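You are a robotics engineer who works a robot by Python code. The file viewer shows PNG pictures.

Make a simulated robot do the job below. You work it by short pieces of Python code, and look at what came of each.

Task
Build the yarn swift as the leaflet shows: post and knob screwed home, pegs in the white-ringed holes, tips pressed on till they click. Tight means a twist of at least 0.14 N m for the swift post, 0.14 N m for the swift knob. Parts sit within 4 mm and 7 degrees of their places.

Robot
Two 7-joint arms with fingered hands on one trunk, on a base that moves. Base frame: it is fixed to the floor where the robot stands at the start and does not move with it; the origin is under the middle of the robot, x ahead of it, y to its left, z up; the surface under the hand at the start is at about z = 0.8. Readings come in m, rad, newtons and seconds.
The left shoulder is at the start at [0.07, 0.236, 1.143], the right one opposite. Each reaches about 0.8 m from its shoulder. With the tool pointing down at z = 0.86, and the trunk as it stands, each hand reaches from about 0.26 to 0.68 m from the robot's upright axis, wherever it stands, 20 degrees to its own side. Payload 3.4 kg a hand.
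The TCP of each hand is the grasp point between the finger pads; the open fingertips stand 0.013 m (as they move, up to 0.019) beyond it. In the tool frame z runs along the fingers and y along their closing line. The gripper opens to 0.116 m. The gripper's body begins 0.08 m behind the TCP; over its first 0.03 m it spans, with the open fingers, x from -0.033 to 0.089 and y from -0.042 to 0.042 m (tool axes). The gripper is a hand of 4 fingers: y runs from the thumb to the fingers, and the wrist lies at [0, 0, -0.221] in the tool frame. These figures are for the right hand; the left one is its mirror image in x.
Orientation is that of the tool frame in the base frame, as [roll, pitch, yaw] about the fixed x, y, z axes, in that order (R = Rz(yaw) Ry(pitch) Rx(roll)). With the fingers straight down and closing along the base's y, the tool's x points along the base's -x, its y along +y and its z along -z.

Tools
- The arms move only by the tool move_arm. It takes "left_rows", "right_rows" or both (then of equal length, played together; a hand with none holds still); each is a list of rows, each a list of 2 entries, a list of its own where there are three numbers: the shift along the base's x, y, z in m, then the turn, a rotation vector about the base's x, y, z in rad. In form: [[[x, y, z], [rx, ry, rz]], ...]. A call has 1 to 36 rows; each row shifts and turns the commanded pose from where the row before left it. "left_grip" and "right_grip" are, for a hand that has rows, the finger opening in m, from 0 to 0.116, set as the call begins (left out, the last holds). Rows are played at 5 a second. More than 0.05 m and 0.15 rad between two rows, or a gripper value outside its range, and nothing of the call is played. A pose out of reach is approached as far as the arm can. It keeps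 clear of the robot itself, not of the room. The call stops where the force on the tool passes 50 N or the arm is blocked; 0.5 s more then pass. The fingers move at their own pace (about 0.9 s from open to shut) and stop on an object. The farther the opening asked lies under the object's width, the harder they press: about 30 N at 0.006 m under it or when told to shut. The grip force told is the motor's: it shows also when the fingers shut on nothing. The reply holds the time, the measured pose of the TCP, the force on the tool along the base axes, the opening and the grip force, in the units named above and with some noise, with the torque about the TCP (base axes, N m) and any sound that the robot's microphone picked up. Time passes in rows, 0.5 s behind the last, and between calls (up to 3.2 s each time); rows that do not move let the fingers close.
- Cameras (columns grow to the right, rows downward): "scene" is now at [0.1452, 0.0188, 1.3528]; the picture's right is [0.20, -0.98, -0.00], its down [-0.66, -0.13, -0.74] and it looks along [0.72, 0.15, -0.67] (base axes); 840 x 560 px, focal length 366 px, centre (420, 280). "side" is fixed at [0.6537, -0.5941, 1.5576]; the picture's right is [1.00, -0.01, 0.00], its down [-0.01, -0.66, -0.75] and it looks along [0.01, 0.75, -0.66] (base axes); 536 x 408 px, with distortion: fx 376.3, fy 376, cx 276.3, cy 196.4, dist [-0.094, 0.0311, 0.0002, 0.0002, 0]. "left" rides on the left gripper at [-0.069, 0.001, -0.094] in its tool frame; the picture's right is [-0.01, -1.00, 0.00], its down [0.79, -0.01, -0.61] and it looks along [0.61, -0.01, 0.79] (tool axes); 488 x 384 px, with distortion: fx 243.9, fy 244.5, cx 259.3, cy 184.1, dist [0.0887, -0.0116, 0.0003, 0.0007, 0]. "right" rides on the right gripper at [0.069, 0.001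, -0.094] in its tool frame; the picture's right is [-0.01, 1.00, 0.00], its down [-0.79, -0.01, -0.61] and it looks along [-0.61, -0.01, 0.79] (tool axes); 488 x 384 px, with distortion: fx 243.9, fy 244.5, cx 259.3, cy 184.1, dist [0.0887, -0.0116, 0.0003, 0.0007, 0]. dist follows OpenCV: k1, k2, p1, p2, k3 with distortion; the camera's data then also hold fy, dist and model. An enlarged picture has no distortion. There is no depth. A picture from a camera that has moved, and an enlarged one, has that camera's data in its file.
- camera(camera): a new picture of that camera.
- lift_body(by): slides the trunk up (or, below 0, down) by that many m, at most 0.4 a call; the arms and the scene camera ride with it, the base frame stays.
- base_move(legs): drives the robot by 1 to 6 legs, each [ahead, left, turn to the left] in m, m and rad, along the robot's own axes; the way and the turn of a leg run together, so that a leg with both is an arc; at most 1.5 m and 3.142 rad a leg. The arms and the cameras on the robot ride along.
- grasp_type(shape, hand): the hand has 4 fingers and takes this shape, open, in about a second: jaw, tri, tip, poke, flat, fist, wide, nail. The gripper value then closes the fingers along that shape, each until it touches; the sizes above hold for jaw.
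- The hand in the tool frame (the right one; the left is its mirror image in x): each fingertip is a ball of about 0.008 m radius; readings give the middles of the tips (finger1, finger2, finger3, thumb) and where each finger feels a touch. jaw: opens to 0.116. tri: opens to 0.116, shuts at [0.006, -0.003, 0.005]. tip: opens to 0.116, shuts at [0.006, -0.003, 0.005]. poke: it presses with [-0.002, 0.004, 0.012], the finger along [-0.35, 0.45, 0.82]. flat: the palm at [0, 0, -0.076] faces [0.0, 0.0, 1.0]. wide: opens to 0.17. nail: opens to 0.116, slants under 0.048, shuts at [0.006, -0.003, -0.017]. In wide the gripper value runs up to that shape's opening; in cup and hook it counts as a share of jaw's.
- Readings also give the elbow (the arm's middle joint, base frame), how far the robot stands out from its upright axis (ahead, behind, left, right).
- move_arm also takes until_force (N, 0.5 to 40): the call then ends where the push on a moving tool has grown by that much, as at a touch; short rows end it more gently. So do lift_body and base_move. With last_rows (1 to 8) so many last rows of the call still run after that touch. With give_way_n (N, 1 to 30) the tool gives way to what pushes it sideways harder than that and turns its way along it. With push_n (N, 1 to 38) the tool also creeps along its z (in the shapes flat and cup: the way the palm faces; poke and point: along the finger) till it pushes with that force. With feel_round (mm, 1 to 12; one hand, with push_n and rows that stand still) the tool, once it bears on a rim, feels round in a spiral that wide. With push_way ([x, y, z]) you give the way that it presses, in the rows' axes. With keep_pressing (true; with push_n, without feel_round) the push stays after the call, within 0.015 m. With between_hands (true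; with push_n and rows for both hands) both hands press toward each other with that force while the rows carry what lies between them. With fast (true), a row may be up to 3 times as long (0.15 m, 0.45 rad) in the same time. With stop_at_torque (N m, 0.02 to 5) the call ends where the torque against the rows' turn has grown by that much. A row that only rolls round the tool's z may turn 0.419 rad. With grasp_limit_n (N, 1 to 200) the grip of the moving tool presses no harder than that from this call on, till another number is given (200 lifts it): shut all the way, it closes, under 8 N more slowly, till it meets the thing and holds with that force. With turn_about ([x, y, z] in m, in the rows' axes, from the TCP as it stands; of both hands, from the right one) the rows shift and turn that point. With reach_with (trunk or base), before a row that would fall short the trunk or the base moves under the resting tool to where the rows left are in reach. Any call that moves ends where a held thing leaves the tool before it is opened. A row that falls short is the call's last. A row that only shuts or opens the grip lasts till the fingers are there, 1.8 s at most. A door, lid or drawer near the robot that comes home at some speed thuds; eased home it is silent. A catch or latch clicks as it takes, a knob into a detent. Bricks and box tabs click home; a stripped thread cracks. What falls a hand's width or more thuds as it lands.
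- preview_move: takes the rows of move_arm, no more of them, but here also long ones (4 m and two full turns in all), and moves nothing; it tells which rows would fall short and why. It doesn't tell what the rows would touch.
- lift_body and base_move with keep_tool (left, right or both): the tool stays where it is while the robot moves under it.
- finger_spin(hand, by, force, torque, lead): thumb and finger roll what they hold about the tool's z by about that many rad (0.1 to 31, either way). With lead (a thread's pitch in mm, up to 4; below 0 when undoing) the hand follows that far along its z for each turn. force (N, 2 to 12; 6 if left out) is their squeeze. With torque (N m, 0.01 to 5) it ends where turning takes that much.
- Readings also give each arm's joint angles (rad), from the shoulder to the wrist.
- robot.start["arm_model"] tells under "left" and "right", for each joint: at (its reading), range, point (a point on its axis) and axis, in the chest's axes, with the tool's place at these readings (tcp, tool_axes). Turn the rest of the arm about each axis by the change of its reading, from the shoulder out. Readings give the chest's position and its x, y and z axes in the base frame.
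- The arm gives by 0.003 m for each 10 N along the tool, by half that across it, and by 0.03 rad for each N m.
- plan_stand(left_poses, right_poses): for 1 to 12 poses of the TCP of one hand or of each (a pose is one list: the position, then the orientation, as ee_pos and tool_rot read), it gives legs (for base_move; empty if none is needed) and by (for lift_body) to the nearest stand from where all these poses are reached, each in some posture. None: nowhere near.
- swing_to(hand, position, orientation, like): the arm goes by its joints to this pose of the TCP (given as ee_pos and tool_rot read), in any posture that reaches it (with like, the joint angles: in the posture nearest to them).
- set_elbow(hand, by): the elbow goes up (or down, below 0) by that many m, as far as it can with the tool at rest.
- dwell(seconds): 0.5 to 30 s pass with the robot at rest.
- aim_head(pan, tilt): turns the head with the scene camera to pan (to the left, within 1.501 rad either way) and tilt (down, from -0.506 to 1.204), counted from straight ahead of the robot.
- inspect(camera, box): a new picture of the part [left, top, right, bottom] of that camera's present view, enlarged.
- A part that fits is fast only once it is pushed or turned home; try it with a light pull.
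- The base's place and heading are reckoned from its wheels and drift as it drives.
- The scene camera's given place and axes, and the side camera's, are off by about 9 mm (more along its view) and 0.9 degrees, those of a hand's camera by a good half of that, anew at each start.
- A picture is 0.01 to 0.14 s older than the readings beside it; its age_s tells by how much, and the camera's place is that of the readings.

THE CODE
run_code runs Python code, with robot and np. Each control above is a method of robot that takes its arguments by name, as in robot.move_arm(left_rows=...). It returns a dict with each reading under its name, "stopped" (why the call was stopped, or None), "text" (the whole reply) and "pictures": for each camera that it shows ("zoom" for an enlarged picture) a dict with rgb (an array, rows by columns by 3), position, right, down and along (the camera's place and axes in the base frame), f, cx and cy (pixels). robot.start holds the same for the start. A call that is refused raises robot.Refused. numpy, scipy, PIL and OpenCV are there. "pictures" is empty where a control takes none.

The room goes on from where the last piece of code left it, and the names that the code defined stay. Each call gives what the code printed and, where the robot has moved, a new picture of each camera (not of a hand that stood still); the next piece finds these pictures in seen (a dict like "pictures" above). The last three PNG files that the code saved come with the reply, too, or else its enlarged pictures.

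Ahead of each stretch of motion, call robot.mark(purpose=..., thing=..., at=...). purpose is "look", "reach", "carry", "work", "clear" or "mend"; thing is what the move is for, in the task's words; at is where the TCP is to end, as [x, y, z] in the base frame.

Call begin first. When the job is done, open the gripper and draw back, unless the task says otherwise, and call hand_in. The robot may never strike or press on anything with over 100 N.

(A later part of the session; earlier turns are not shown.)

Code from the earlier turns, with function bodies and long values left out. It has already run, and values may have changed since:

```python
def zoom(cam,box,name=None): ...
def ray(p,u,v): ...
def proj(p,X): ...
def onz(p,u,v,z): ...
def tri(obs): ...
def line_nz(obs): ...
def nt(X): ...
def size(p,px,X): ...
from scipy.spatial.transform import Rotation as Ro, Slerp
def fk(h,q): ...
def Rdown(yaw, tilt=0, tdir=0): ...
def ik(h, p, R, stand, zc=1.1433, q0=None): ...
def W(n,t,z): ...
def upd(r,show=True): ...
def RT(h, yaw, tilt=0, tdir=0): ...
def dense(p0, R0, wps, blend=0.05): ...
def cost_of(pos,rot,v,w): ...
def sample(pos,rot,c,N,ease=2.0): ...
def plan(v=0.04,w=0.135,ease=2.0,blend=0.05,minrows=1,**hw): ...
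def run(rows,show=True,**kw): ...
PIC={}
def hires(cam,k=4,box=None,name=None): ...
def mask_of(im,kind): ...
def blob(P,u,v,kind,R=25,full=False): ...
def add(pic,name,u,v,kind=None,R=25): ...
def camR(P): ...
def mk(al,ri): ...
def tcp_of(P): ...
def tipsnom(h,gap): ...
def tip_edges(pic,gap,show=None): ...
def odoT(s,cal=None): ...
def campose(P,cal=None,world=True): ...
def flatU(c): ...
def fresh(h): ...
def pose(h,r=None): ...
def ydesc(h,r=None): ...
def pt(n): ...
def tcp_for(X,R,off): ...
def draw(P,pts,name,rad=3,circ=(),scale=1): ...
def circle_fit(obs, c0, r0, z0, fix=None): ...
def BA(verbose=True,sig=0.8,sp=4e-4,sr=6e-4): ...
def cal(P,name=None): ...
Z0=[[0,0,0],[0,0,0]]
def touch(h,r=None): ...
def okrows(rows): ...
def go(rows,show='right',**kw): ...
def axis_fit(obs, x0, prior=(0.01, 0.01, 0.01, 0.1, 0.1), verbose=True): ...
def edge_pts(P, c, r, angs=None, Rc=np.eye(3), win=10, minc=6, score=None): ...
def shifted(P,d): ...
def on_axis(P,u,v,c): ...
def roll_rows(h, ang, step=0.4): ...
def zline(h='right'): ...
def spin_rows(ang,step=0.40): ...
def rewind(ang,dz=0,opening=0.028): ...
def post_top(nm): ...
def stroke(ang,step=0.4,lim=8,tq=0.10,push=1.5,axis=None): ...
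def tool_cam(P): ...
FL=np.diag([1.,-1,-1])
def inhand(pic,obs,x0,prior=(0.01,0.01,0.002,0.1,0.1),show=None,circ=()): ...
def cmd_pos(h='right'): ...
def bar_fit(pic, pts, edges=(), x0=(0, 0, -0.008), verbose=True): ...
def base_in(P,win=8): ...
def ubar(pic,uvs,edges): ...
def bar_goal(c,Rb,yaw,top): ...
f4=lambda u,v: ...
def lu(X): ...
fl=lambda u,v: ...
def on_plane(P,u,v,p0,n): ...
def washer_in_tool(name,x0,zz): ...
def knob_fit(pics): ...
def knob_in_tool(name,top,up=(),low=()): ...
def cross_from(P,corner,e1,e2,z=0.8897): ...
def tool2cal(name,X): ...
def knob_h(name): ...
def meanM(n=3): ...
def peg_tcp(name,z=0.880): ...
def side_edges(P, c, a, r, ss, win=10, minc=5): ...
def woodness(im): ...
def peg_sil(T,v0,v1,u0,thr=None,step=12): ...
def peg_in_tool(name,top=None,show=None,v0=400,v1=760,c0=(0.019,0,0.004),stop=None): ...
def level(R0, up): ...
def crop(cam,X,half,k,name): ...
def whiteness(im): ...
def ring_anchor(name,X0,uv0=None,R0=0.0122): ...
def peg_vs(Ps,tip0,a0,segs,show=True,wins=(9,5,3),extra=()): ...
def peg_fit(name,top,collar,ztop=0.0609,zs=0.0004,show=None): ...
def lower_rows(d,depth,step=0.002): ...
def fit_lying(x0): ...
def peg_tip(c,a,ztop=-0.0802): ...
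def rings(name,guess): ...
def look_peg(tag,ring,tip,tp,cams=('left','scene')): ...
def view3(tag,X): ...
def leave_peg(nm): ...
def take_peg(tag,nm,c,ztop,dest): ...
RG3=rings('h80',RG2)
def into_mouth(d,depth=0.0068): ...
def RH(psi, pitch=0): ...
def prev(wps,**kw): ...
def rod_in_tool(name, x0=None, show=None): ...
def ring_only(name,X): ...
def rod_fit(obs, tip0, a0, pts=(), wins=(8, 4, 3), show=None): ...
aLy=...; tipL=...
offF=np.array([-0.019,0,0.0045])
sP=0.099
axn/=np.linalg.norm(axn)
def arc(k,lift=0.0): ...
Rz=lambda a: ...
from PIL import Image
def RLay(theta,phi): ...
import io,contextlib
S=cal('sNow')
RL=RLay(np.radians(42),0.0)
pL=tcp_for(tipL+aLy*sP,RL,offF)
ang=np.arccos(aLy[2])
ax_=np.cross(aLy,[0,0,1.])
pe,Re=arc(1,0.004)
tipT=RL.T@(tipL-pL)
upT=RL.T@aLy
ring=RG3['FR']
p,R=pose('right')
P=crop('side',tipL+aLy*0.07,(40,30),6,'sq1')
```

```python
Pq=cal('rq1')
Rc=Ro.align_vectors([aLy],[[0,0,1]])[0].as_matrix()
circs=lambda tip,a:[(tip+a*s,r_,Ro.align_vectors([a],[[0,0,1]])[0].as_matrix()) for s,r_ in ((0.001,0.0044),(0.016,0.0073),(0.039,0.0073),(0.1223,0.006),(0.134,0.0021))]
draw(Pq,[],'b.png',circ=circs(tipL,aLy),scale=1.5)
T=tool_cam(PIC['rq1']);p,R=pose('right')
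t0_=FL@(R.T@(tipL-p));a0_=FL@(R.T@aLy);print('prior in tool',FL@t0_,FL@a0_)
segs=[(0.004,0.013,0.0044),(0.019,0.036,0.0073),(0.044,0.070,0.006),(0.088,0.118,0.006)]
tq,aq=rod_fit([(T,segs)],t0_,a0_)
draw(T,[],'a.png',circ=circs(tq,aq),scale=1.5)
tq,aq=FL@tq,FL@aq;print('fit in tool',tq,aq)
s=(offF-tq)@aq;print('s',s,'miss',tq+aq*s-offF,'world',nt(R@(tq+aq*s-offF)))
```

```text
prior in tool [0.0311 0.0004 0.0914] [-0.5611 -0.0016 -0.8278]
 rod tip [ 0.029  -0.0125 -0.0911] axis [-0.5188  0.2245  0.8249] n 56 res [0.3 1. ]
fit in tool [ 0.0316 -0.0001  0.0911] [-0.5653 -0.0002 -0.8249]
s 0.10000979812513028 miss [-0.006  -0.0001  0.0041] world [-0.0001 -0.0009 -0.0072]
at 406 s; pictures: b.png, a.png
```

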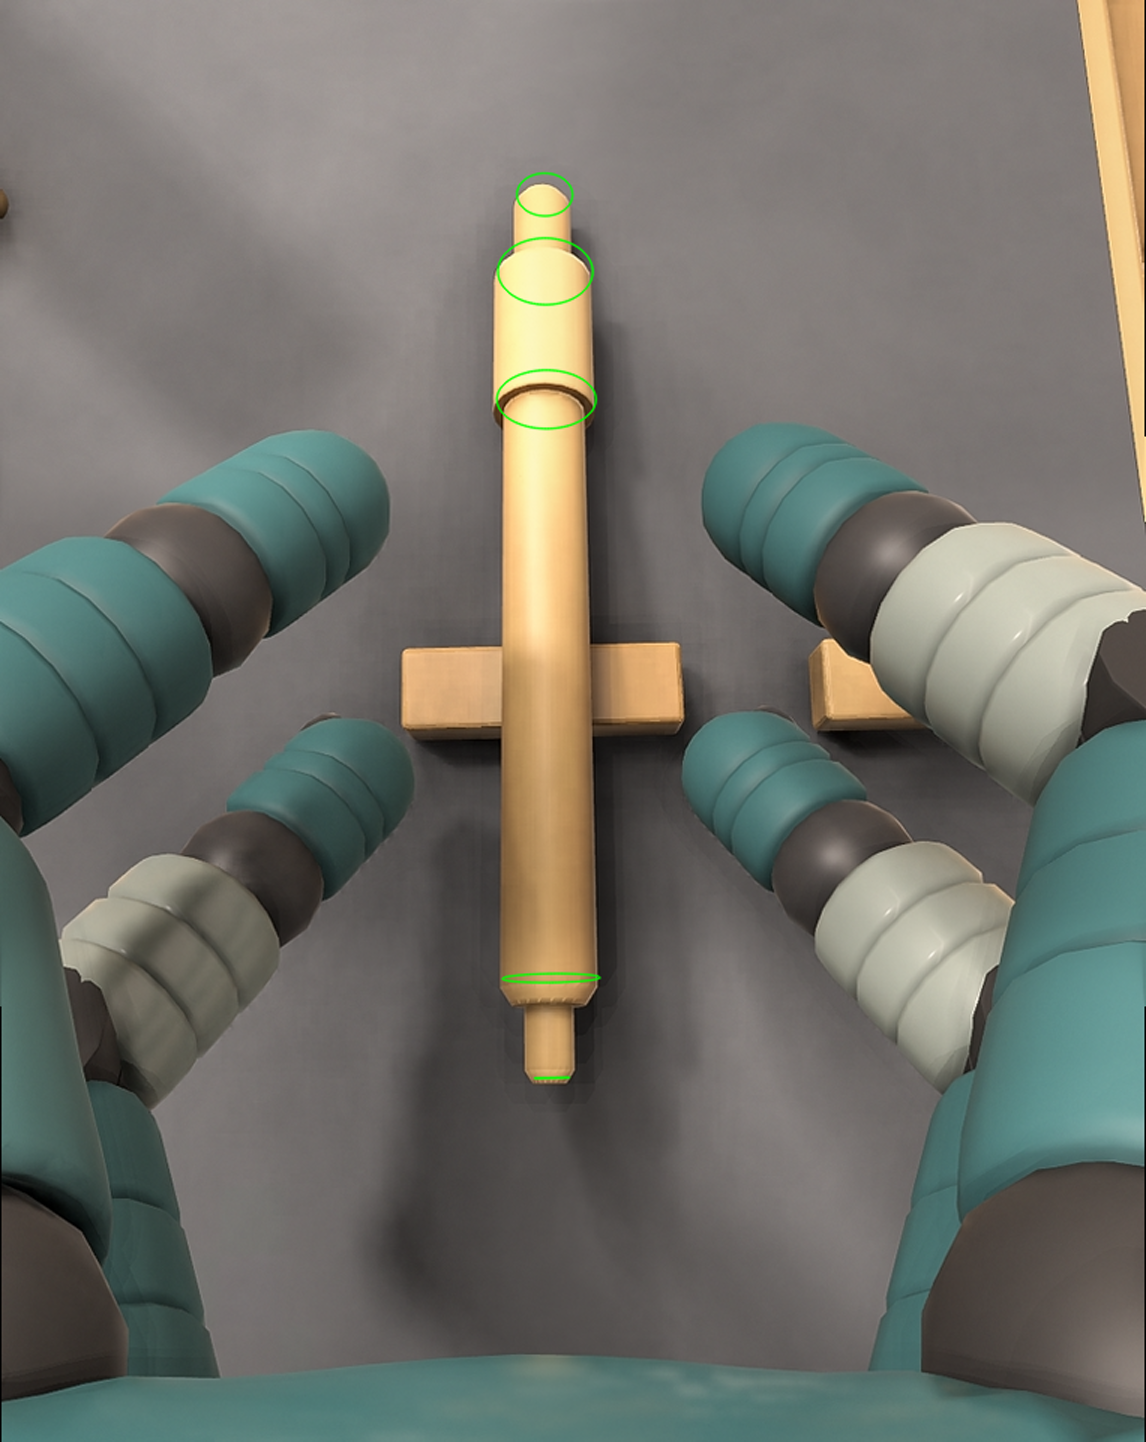

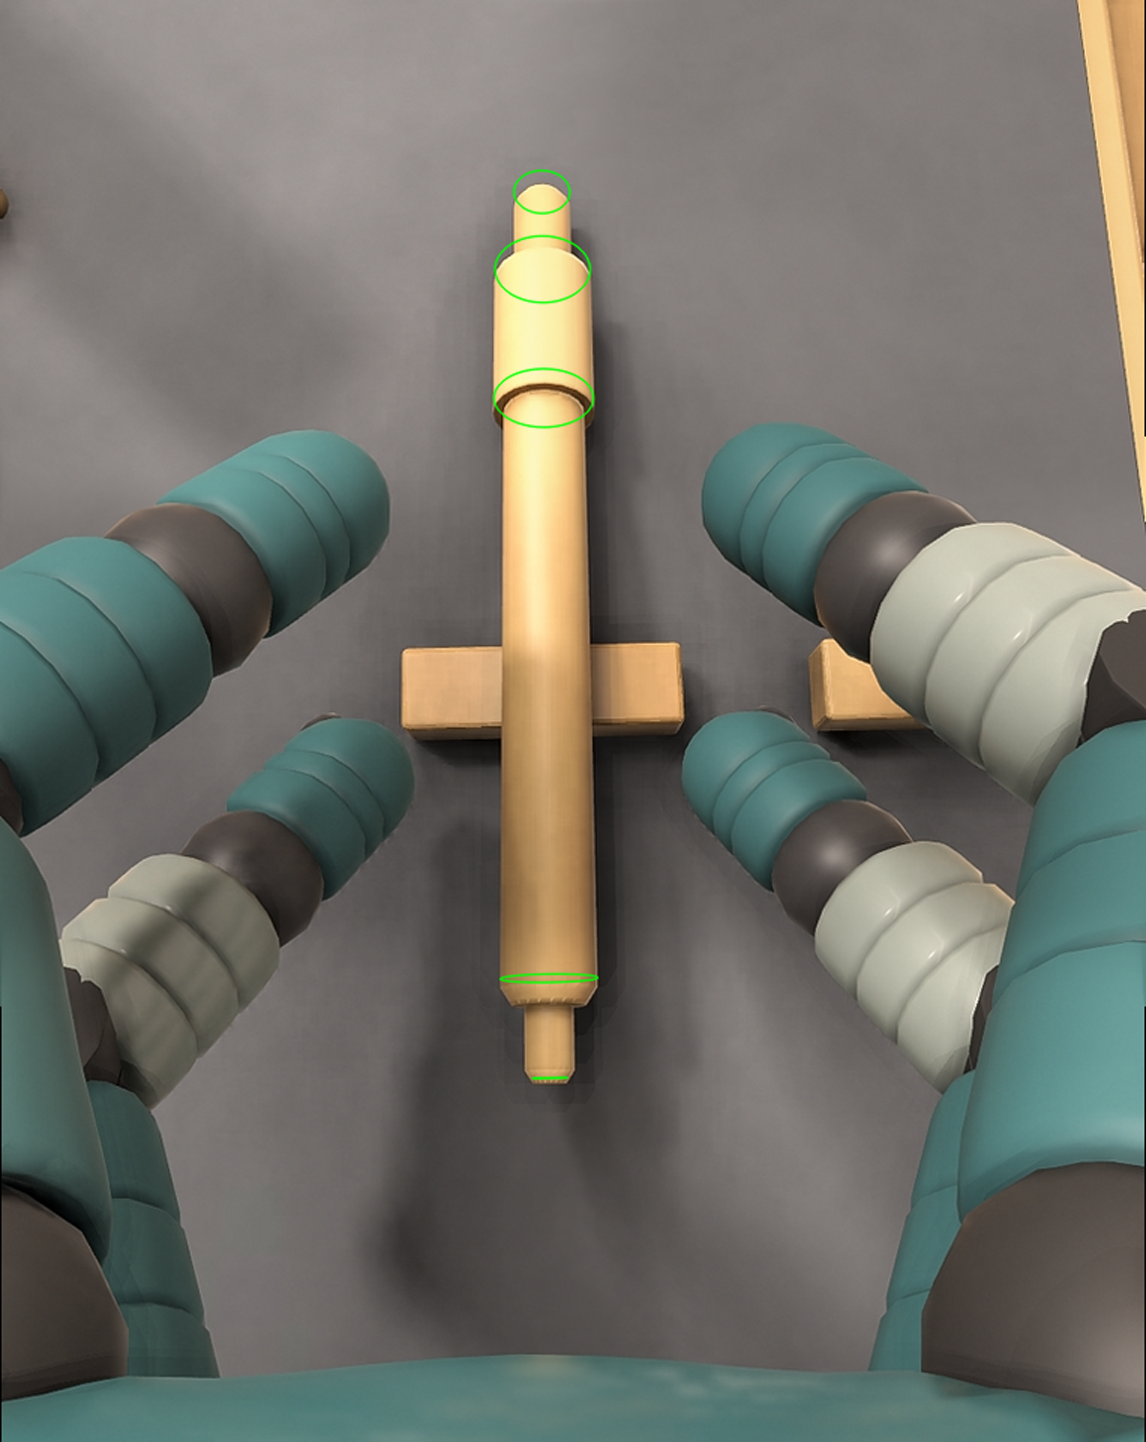

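```python
def rod_tool(name,t0,a0,segs,show='a.png',box=(170,20,340,350),k=4):
    hires('right',k,list(box),name);T=tool_cam(PIC[name])
    with contextlib.redirect_stdout(io.StringIO()) as f_:
        t,a=rod_fit([(T,segs)],FL@t0,FL@a0)
    if show: draw(T,[],show,circ=circs(t,a))
    t,a=FL@t,FL@a;s=(offF-t)@a;m=t+a*s-offF
    print(' tip',t,'up',a,'s',round(s,4),'miss',m,'|',f_.getvalue().split(' n ')[-1].strip());return t,a,m
p,R=pose('right');d=W(0,-0.0005,-0.0075)
r=go({'right_rows':[[list(d*0.4),[0,0,0]],[list(d*0.4),[0,0,0]],[list(d*0.2),[0,0,0]],Z0]},right_grip=0.020);touch('right')
tq,aq,m=rod_tool('rq2',tq-R.T@d,aq,[(0.004,0.013,0.0044),(0.019,0.036,0.0073),(0.044,0.070,0.006),(0.106,0.119,0.006)])
print(nt(R@m))
```

```text
rows 4
t 407.4 stopped: None
  >> right joints allow a turn about the tool's z of: [6.109, 0.0]
  right ntz [ 0.7602 -0.1755  0.8447] ytilt [-1.59   0.012  0.747] F [0.9, -0.4, 0.2] M [-0.02, 0.01, 0.04] gap 0.0191 grip 0.0 q [ 0.56  1.11 -0.59  1.18 -1.09  1.26 -3.02]
  tips [[0.0191, 0.0164, 0.0048], [-0.0193, 0.0175, 0.0048], [-0.0192, -0.0169, 0.0041], [0.0189, -0.0176, 0.0042]] | []
 tip [0.038  0.0003 0.0861] up [-0.5663 -0.0004 -0.8242] s 0.0996 miss [ 0.0007  0.0002 -0.0005] | 56 res [0.3 1. ]
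[0.0002 0.0001 0.0008]
at 407 s; pictures: scene, right, side, a.png
```

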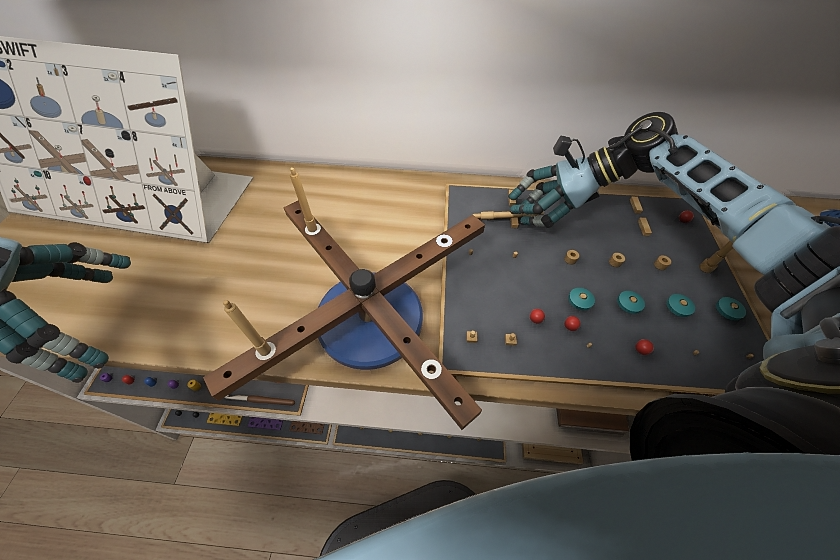

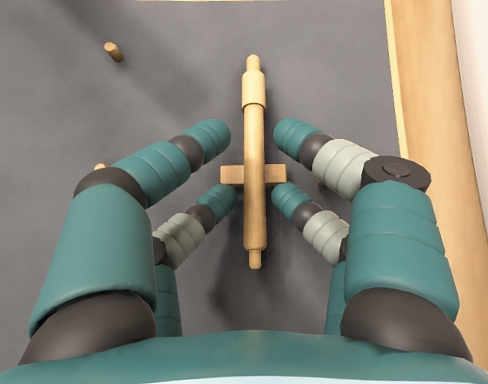

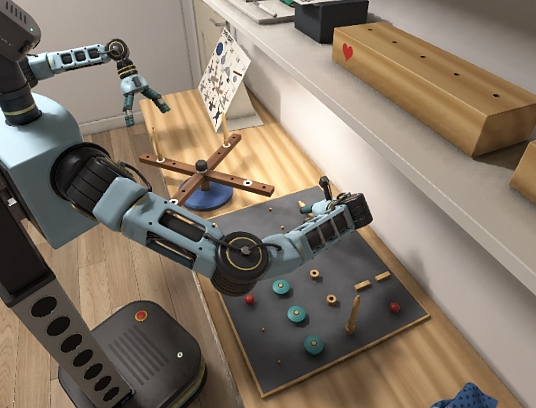

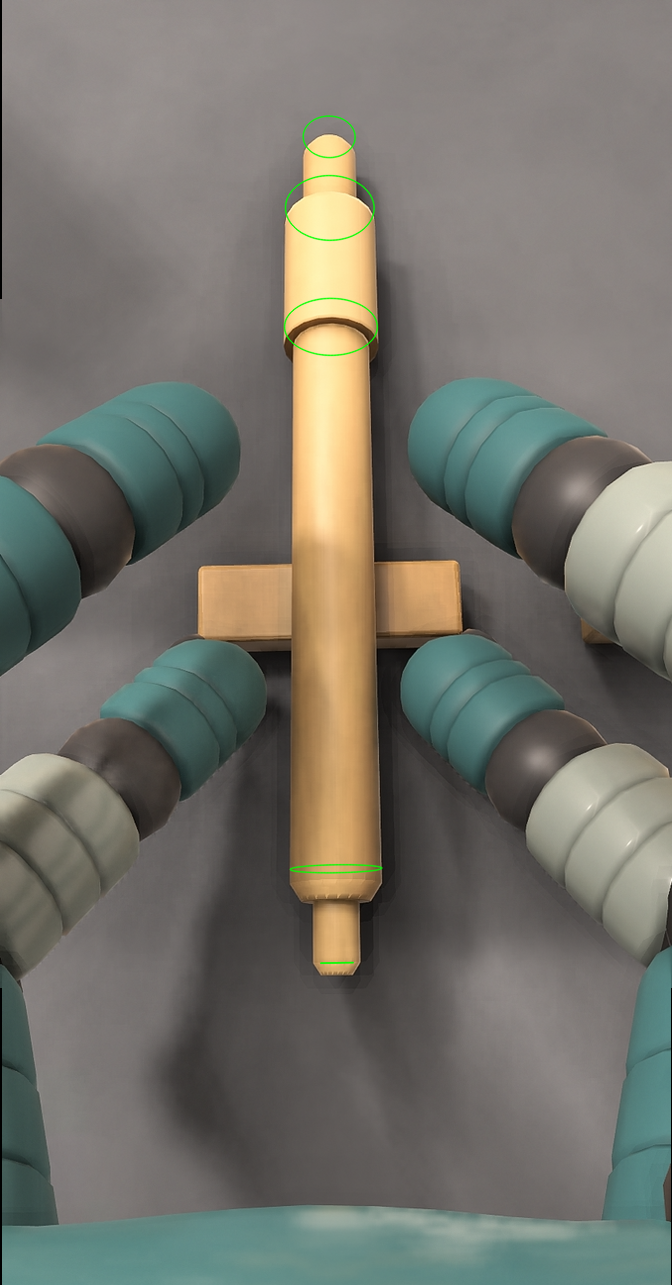

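```python
r=run({'right_rows':[Z0]*7},'right',right_grip=0.0,grasp_limit_n=10);touch('right')
tq=tq+aq*0.002
tq,aq,m=rod_tool('rq3',tq,aq,[(0.004,0.012,0.0044),(0.019,0.030,0.0073),(0.066,0.078,0.006),(0.106,0.119,0.006)])
```

```text
t 409.6 stopped: None
  >> right joints allow a turn about the tool's z of: [6.109, 0.0]
  right ntz [ 0.7601 -0.1756  0.8448] ytilt [-1.59   0.012  0.747] F [0.3, -0.7, 0.2] M [0.0, -0.01, 0.03] gap 0.0025 grip 10.3 q [ 0.56  1.12 -0.59  1.18 -1.09  1.26 -3.02]
  tips [[0.0188, 0.0059, 0.0029], [-0.0194, 0.0106, 0.0048], [-0.0194, -0.0109, 0.0045], [0.0187, -0.0051, 0.0031]] | ['right_mean force: [0.08, 0.0, -0.25]', 'right_touch: [-, [-0.019, 0.0061, 0.005], [-0.0189, -0.0054, 0.0039], -]']
 tip [0.0372 0.0003 0.0843] up [-0.5666 -0.0012 -0.824 ] s 0.0976 miss [ 0.0009  0.0001 -0.0006] | 50 res [0.2 0.9]
at 410 s; pictures: scene, right, side, a.png
```

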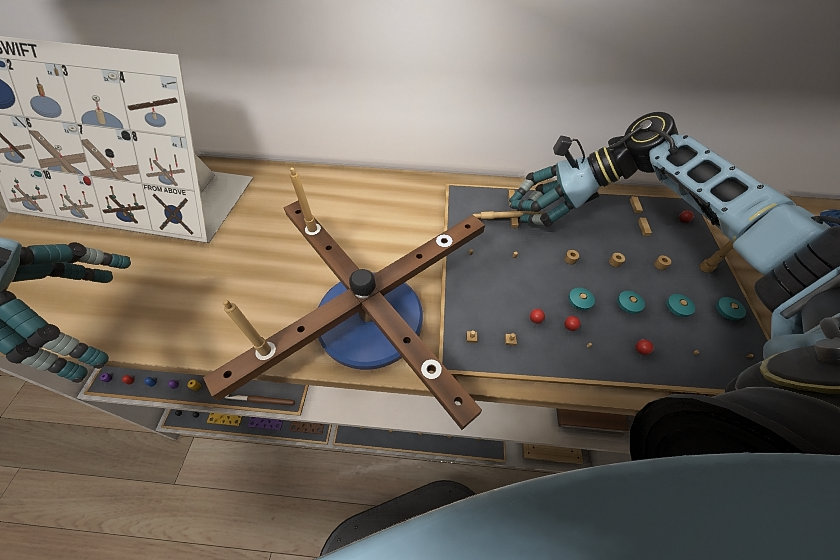

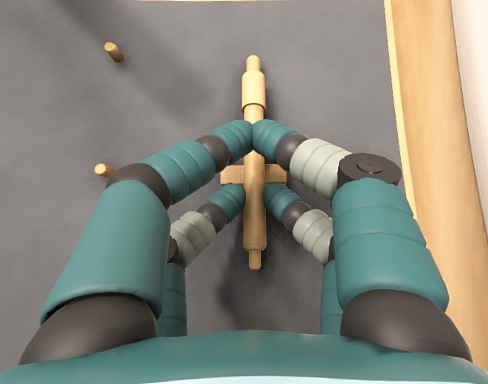

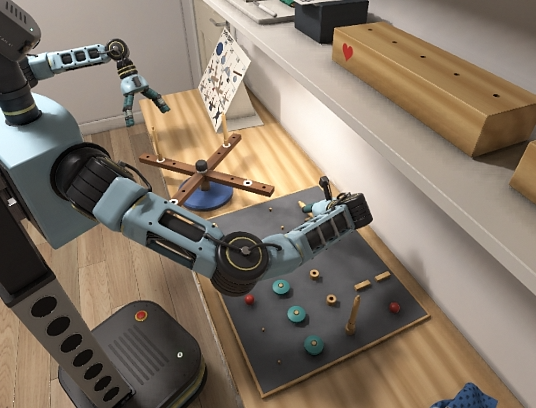

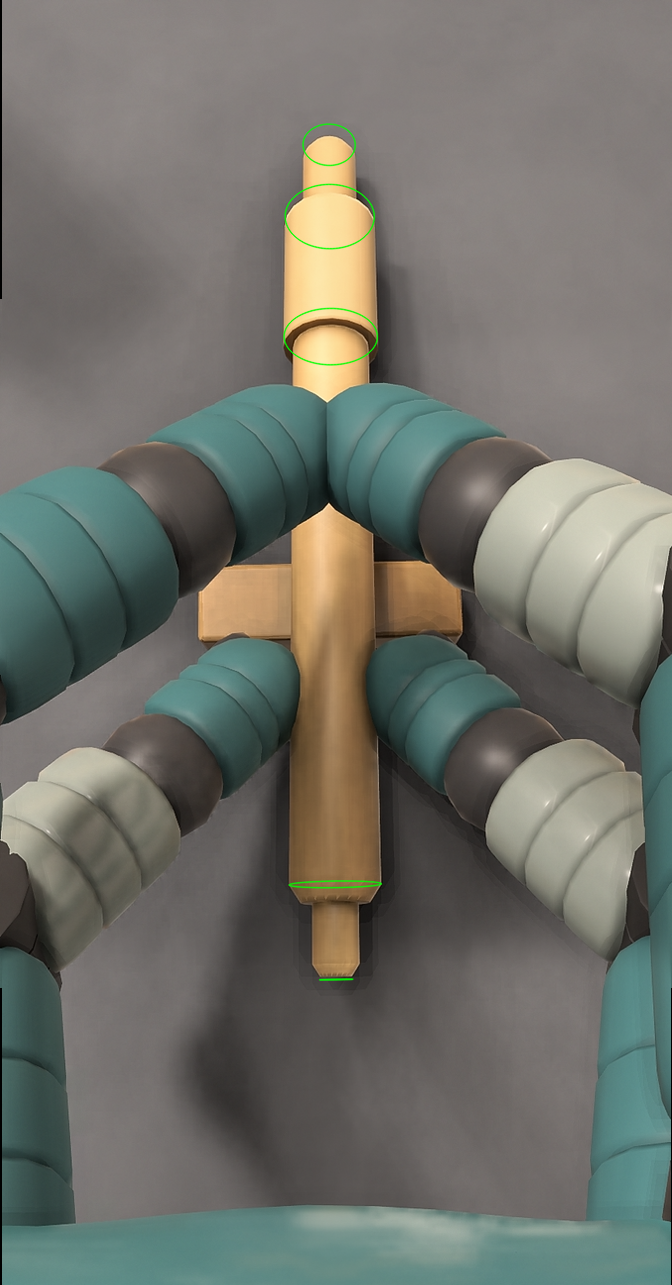

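```python
robot.mark(purpose='carry',thing='peg',at=[float(v) for v in tcp_for(ring-[0,0,0.016],Rz(0.8)@Re,tq)])
p,R=pose('right');tW=p+R@tq;aW=R@aq
axw=np.cross(aW,[0,0,1.]);angw=np.arccos(aW[2]);axw/=np.linalg.norm(axw)
wps=[]
for k in np.linspace(0,1,9)[1:]:
    Q=Ro.from_rotvec(axw*angw*k).as_matrix()@R
    wps.append((tcp_for(tW+[0,0,0.010*k**0.7],Q,tq),Q,0.004))
r=go(plan(v=0.02,w=0.12,right=wps));touch('right')
tq,aq,m=rod_tool('rq4',tq,aq,[(0.004,0.012,0.0044),(0.019,0.030,0.0073),(0.066,0.078,0.006),(0.106,0.119,0.006)])
p,R=pose('right');print(nt(p+R@tq),nt(R@aq))
```

```text
rows 15
t 413.5 stopped: None
  >> right joints allow a turn about the tool's z of: [5.236, -0.698]
  right ntz [ 0.7626 -0.0713  0.9184] ytilt [-1.59  -0.01  -0.568] F [-0.1, -0.6, -0.2] M [-0.01, -0.01, 0.01] gap 0.0023 grip 9.3 q [ 1.49  0.29 -1.54  0.75 -2.02  1.98 -2.32]
  tips [[0.0188, 0.0059, 0.0029], [-0.0193, 0.011, 0.0035], [-0.0194, -0.0109, 0.0045], [0.0187, -0.0051, 0.0031]] | ['right_touch: [-, [-0.0194, 0.0056, 0.0055], [-0.0194, -0.0051, 0.0055], -]']
 tip [ 0.0378 -0.      0.0838] up [-0.5705  0.0006 -0.8213] s 0.0976 miss [ 0.0012  0.0001 -0.0008] | 48 res [0.2 1.1]
[ 0.763  -0.087   0.8273] [-0.0005 -0.0042  1.    ]
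at 414 s; pictures: scene, right, side, a.png
```

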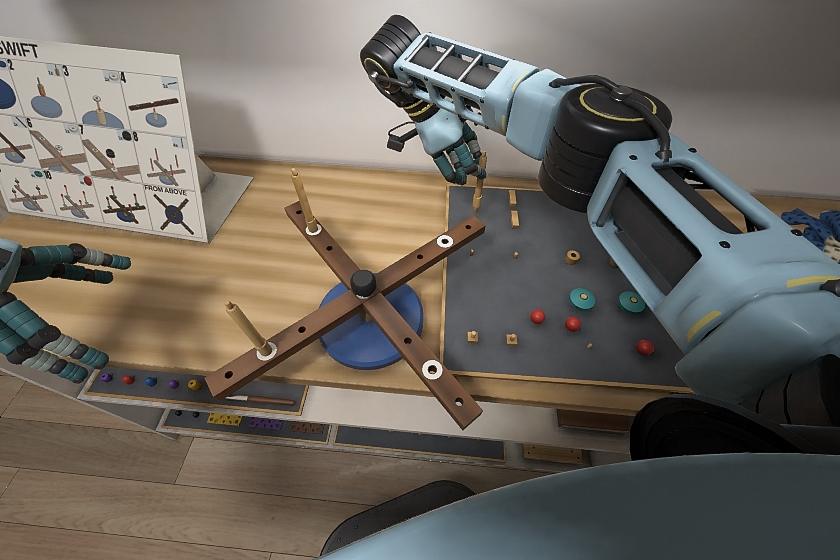

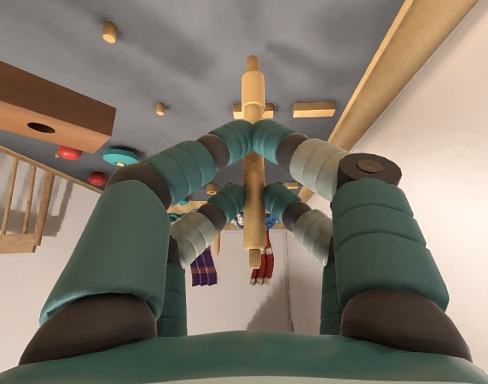

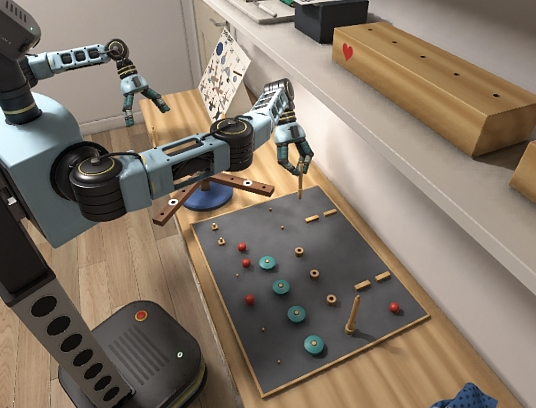

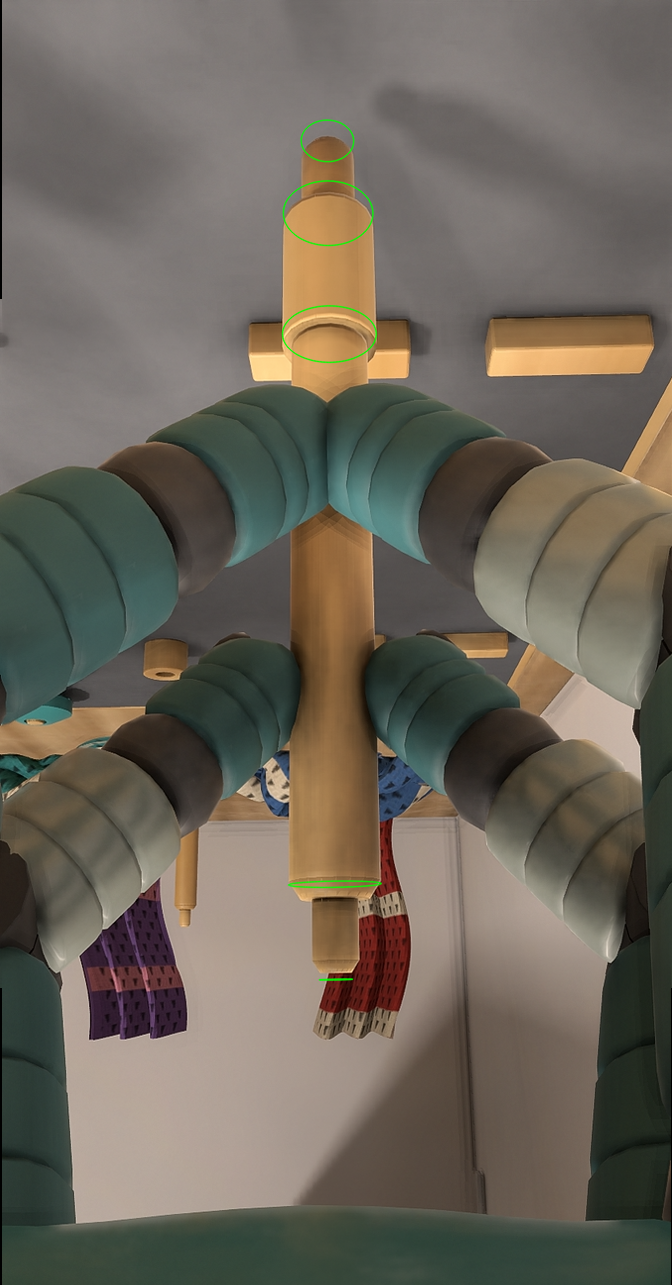

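```python
tq=tq-m*0.8
Rf=level(Rz(0.8)@R,aq)
ring=ring_only('sNow',RG3['FR']) if False else RG3['FR']
wps=[(tcp_for(W(0.745,-0.088,0.905),Rz(0.25)@R,tq),Rz(0.25)@R,0.035),(tcp_for(ring+W(0.012,-0.006,0.016),Rf,tq),Rf,0.012),(tcp_for(ring+[0,0,0.004],Rf,tq),Rf)]
r=go(plan(v=0.02,w=0.1,right=wps));touch('right')
tq2,aq2,m=rod_tool('rq5',tq,aq,[(0.004,0.012,0.0044),(0.019,0.030,0.0073),(0.066,0.078,0.006),(0.106,0.119,0.006)],show='b.png')
view3('q5v',ring+[0,0,0.015])
```

```text
rows 13
t 416.9 stopped: None
  >> right joints allow a turn about the tool's z of: [5.236, -0.698]
  right ntz [ 0.6135 -0.0171  0.9826] ytilt [-0.787  0.404 -0.405] F [0.4, 0.9, -0.3] M [-0.03, -0.04, 0.01] gap 0.0023 grip 10.4 q [ 2.02  0.49 -1.97  1.91 -1.6   1.78 -2.2 ]
  tips [[0.0188, 0.0059, 0.0029], [-0.0193, 0.011, 0.0035], [-0.0194, -0.0109, 0.0045], [0.0187, -0.0051, 0.0031]] | ['right_touch: [-, [-0.0183, 0.0069, 0.0043], [-0.0188, -0.0053, 0.0037], -]']
 tip [0.0369 0.0002 0.0845] up [-0.5759 -0.0001 -0.8175] s 0.0976 miss [-0.0003  0.0002  0.0002] | 50 res [0.3 1.3]
at 417 s; pictures: scene, right, side, b.png, a.png
```

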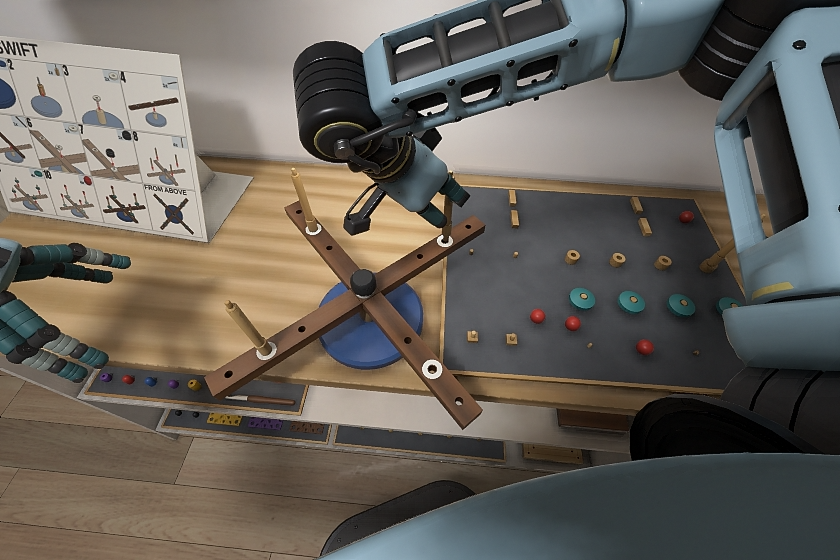

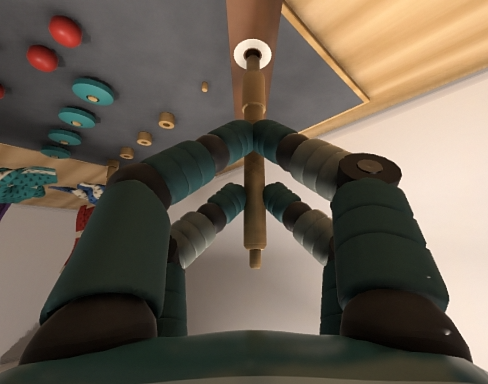

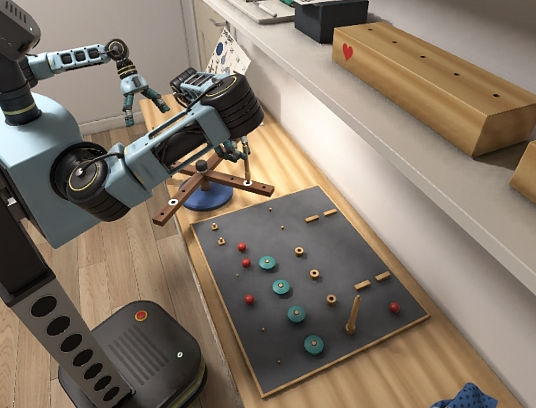

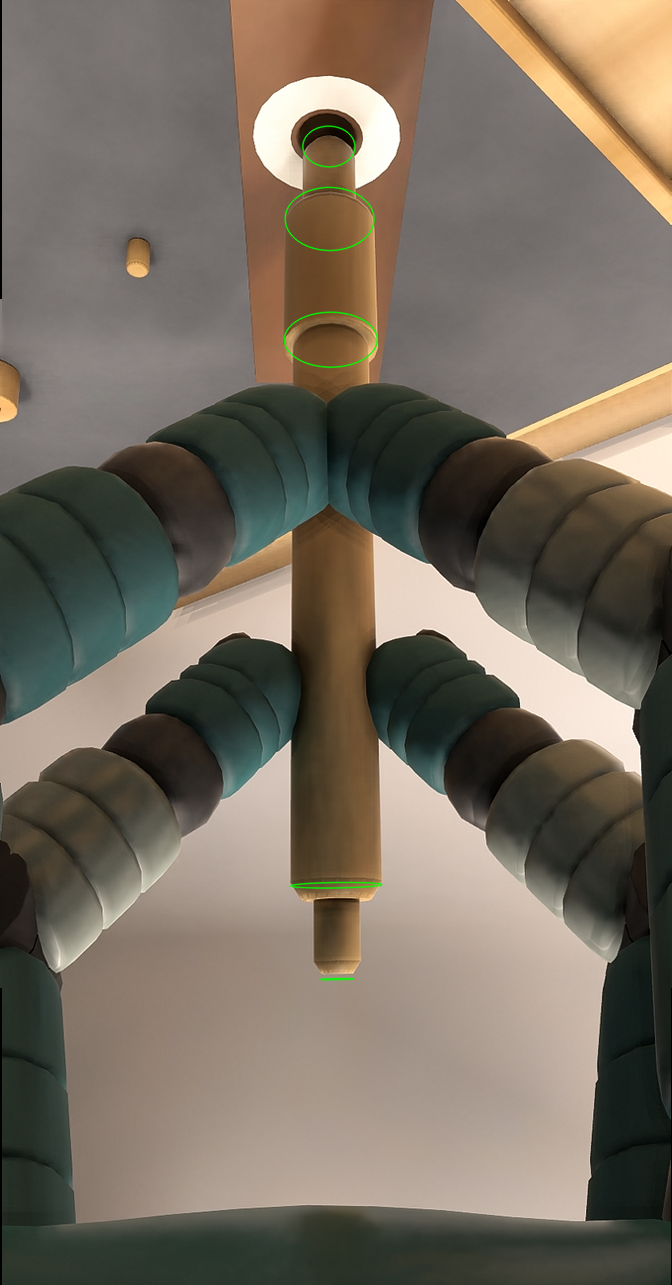

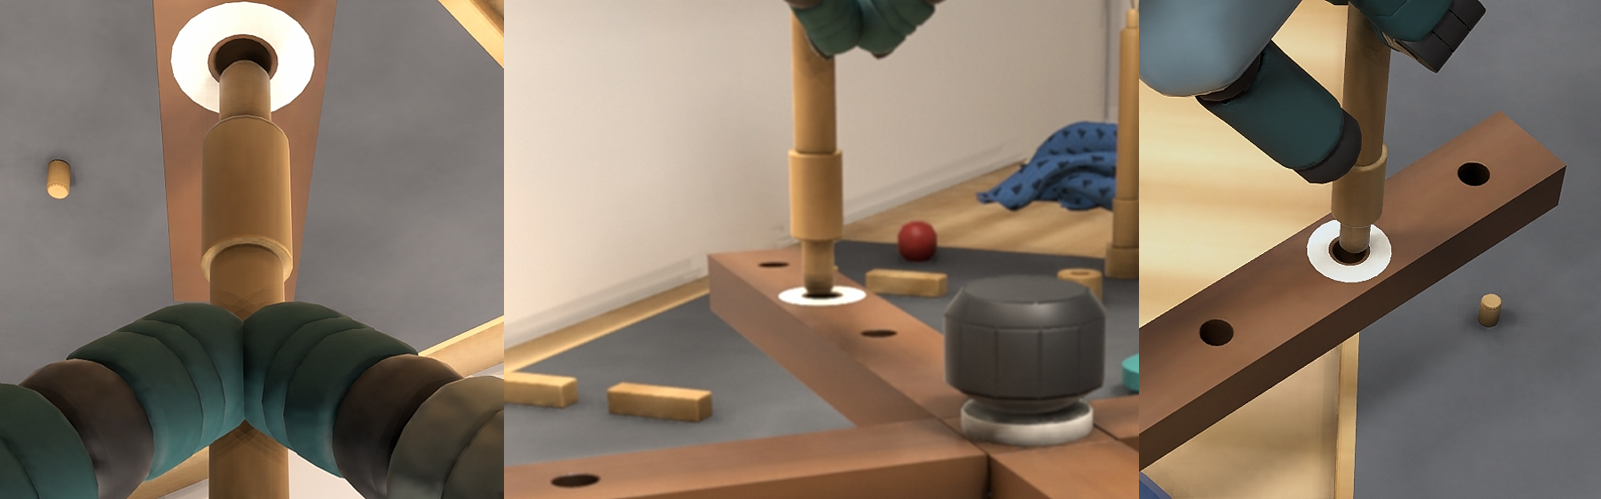

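```python
def look_tilt(tag,ring,t,a):
    hires('right',4,[170,10,340,350],'r'+tag)
    Pr,Xr=ring_anchor('r'+tag,ring)
    TI=tool2cal('r'+tag,t)+ring-Xr;TP=tool2cal('r'+tag,t+a*0.13)+ring-Xr;a0=(TP-TI)/np.linalg.norm(TP-TI);print('from right cam',nt(TI-ring),nt(a0))
    Ps=[Pr];segs=[[(0.005,0.012,0.0044),(0.020,0.034,0.0073),(0.066,0.078,0.006),(0.106,0.119,0.006)]]
    crop('left',ring+[0,0,0.02],(32,34),6,'l'+tag);Pl,Xl=ring_anchor('l'+tag,ring);Ps.append(Pl);segs.append([(0.005,0.013,0.0044),(0.018,0.036,0.0073),(0.042,0.062,0.006)])
    crop('scene',ring+[0,0,0.02],(34,34),6,'h'+tag);Ph,Xh=ring_anchor('h'+tag,ring);Ps.append(Ph);segs.append([(0.003,0.009,0.0044),(0.017,0.027,0.0073)])
    TI2,a2=peg_vs(Ps,TI,a0,segs);print('offset',nt(TI2-ring),nt(a2));return TI2,a2
TI2,a2=look_tilt('q6',ring,tq2,aq2)
```

```text
rq6 ring [ 0.6253 -0.032   0.8897] r 0.0126 inl 42 / 42
from right cam [-0.0009  0.0014  0.0024] [ 0.0028 -0.0047  1.    ]
   lq6 ring [ 0.6253 -0.0287  0.8897] r 0.0122 inl 4 / 17
   hq6 ring [ 0.6271 -0.0306  0.8897] r 0.0125 inl 42 / 43
 fit ntz [ 0.6236 -0.0295  0.8921] tilt n,t [-0.0236  0.0407] +- [0.2 0.1 3.  5.8 2.7] res mm 0.97
offset [-0.0025  0.0011  0.0024] [-0.0236  0.0407  0.9989]
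at 417 s; pictures: a.png
```

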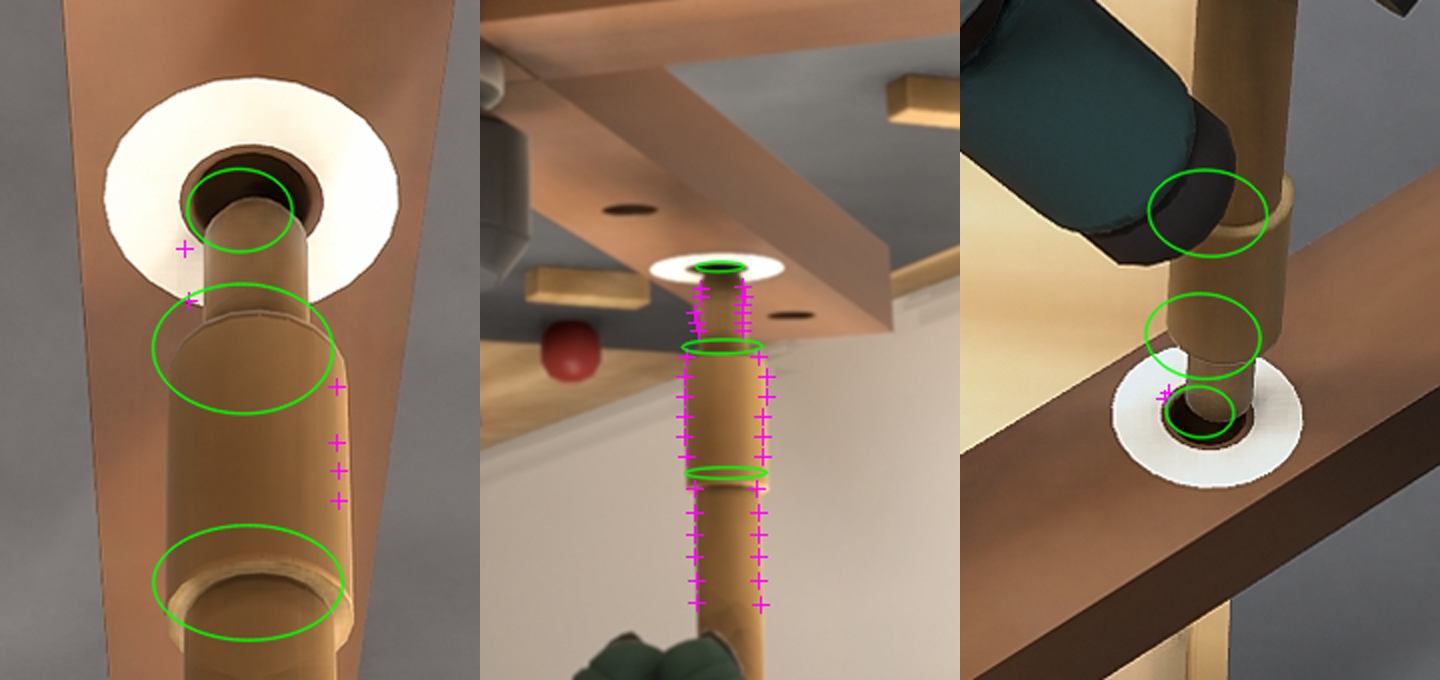

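```python
def anchor_blob(name,X0,R=60):
    P=cal(name);u,v=proj(P,X0);im=P['rgb'].astype(int)
    u0,v0=int(u-R),int(v-R*0.6);sub=im[v0:v0+int(1.2*R),u0:u0+2*R]
    m=(sub.min(2)>225);ys,xs=np.nonzero(m)
    uc=(xs.min()+xs.max())/2+u0;vc=(ys[xs<=xs.min()+2].mean()+ys[xs>=xs.max()-2].mean())/2+v0
    d=ray(P,uc,vc);o=np.array(P['position']);X=o+d*((X0-o)@d);print('  ',name,'centre',uc,vc,'shift',nt(X-X0),'halfwidth mm',round((xs.max()-xs.min()+1)/2/P['f']*((X0-o)@P['along'])*1000,1))
    return dict(P,position=o+X0-X),X
Pr,_=ring_anchor('rq6',ring);Ph,_=ring_anchor('hq6',ring);Pl,_=anchor_blob('lq6',ring)
segs=[[(0.006,0.012,0.0044),(0.020,0.034,0.0073),(0.066,0.078,0.006),(0.106,0.119,0.006)],[(0.005,0.013,0.0044),(0.018,0.036,0.0073),(0.042,0.062,0.006)],[(0.003,0.009,0.0044),(0.017,0.027,0.0073)]]
TI2,a2=peg_vs([Pr,Pl,Ph],ring+W(0.0021,-0.0017,0.0028),np.array([0,0,1.]),segs,wins=(6,4,3));print('offset',nt(TI2-ring),nt(a2))
```

```text
rq6 ring [ 0.6253 -0.032   0.8897] r 0.0126 inl 42 / 42
   hq6 ring [ 0.6271 -0.0306  0.8897] r 0.0125 inl 42 / 43
   lq6 centre 243.0 150.71969696969697 shift [-0.0018 -0.0014  0.0027] halfwidth mm 12.3
 fit ntz [ 0.6274 -0.0318  0.8925] tilt n,t [-0.0213  0.0239] +- [0.1 0.1 3.  4.4 1.9] res mm 0.8
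offset [ 0.0013 -0.0013  0.0028] [-0.0213  0.0239  0.9995]
at 417 s; pictures: a.png
```

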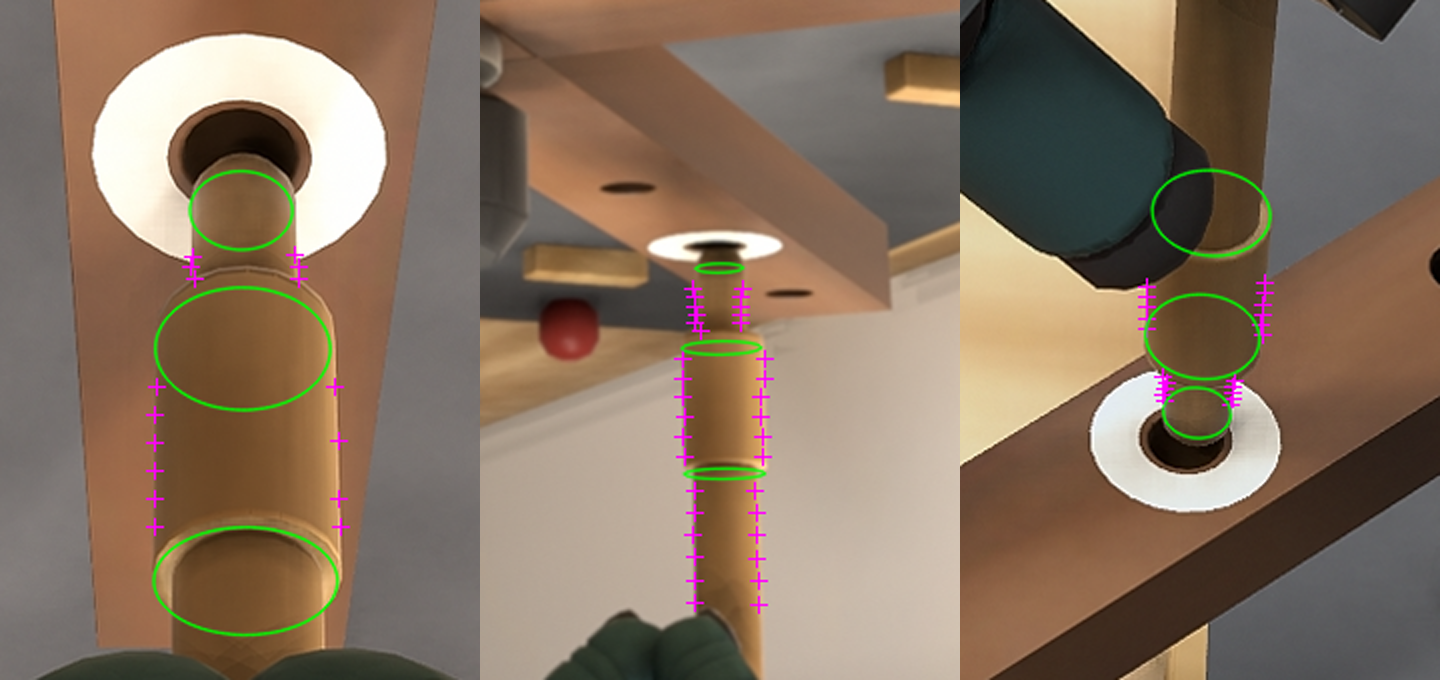

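```python
d=W(-0.0014,0.0014,0);p0=pose('right')[0]
rows={'right_rows':[[list(d*0.6+[0,0,0.0003]),[0,0,0]],[list(d*0.4),[0,0,0]],Z0]+[[[0,0,-0.0013],[0,0,0]]]*4}
r=go(rows,until_force=2.0);touch('right');print('sank',nt(p0-pose('right')[0]))
view3('q7v',ring+[0,0,0.015])
```

```text
rows 7
t 418.8 stopped: None
  >> right joints allow a turn about the tool's z of: [5.236, -0.698]
  right ntz [ 0.6092 -0.0166  0.9773] ytilt [-0.785  0.405 -0.403] F [0.3, 0.1, 0.2] M [-0.01, 0.01, 0.03] gap 0.0023 grip 9.9 q [ 2.02  0.48 -1.97  1.91 -1.6   1.78 -2.19]
  tips [[0.0188, 0.0059, 0.0029], [-0.0193, 0.011, 0.0035], [-0.0194, -0.0109, 0.0045], [0.0187, -0.0051, 0.0031]] | ['right_touch: [-, [-0.0187, 0.0053, 0.005], [-0.0189, -0.0052, 0.0042], -]']
sank [ 0.0001 -0.0028  0.005 ]
at 419 s; pictures: scene, right, side, a.png
```

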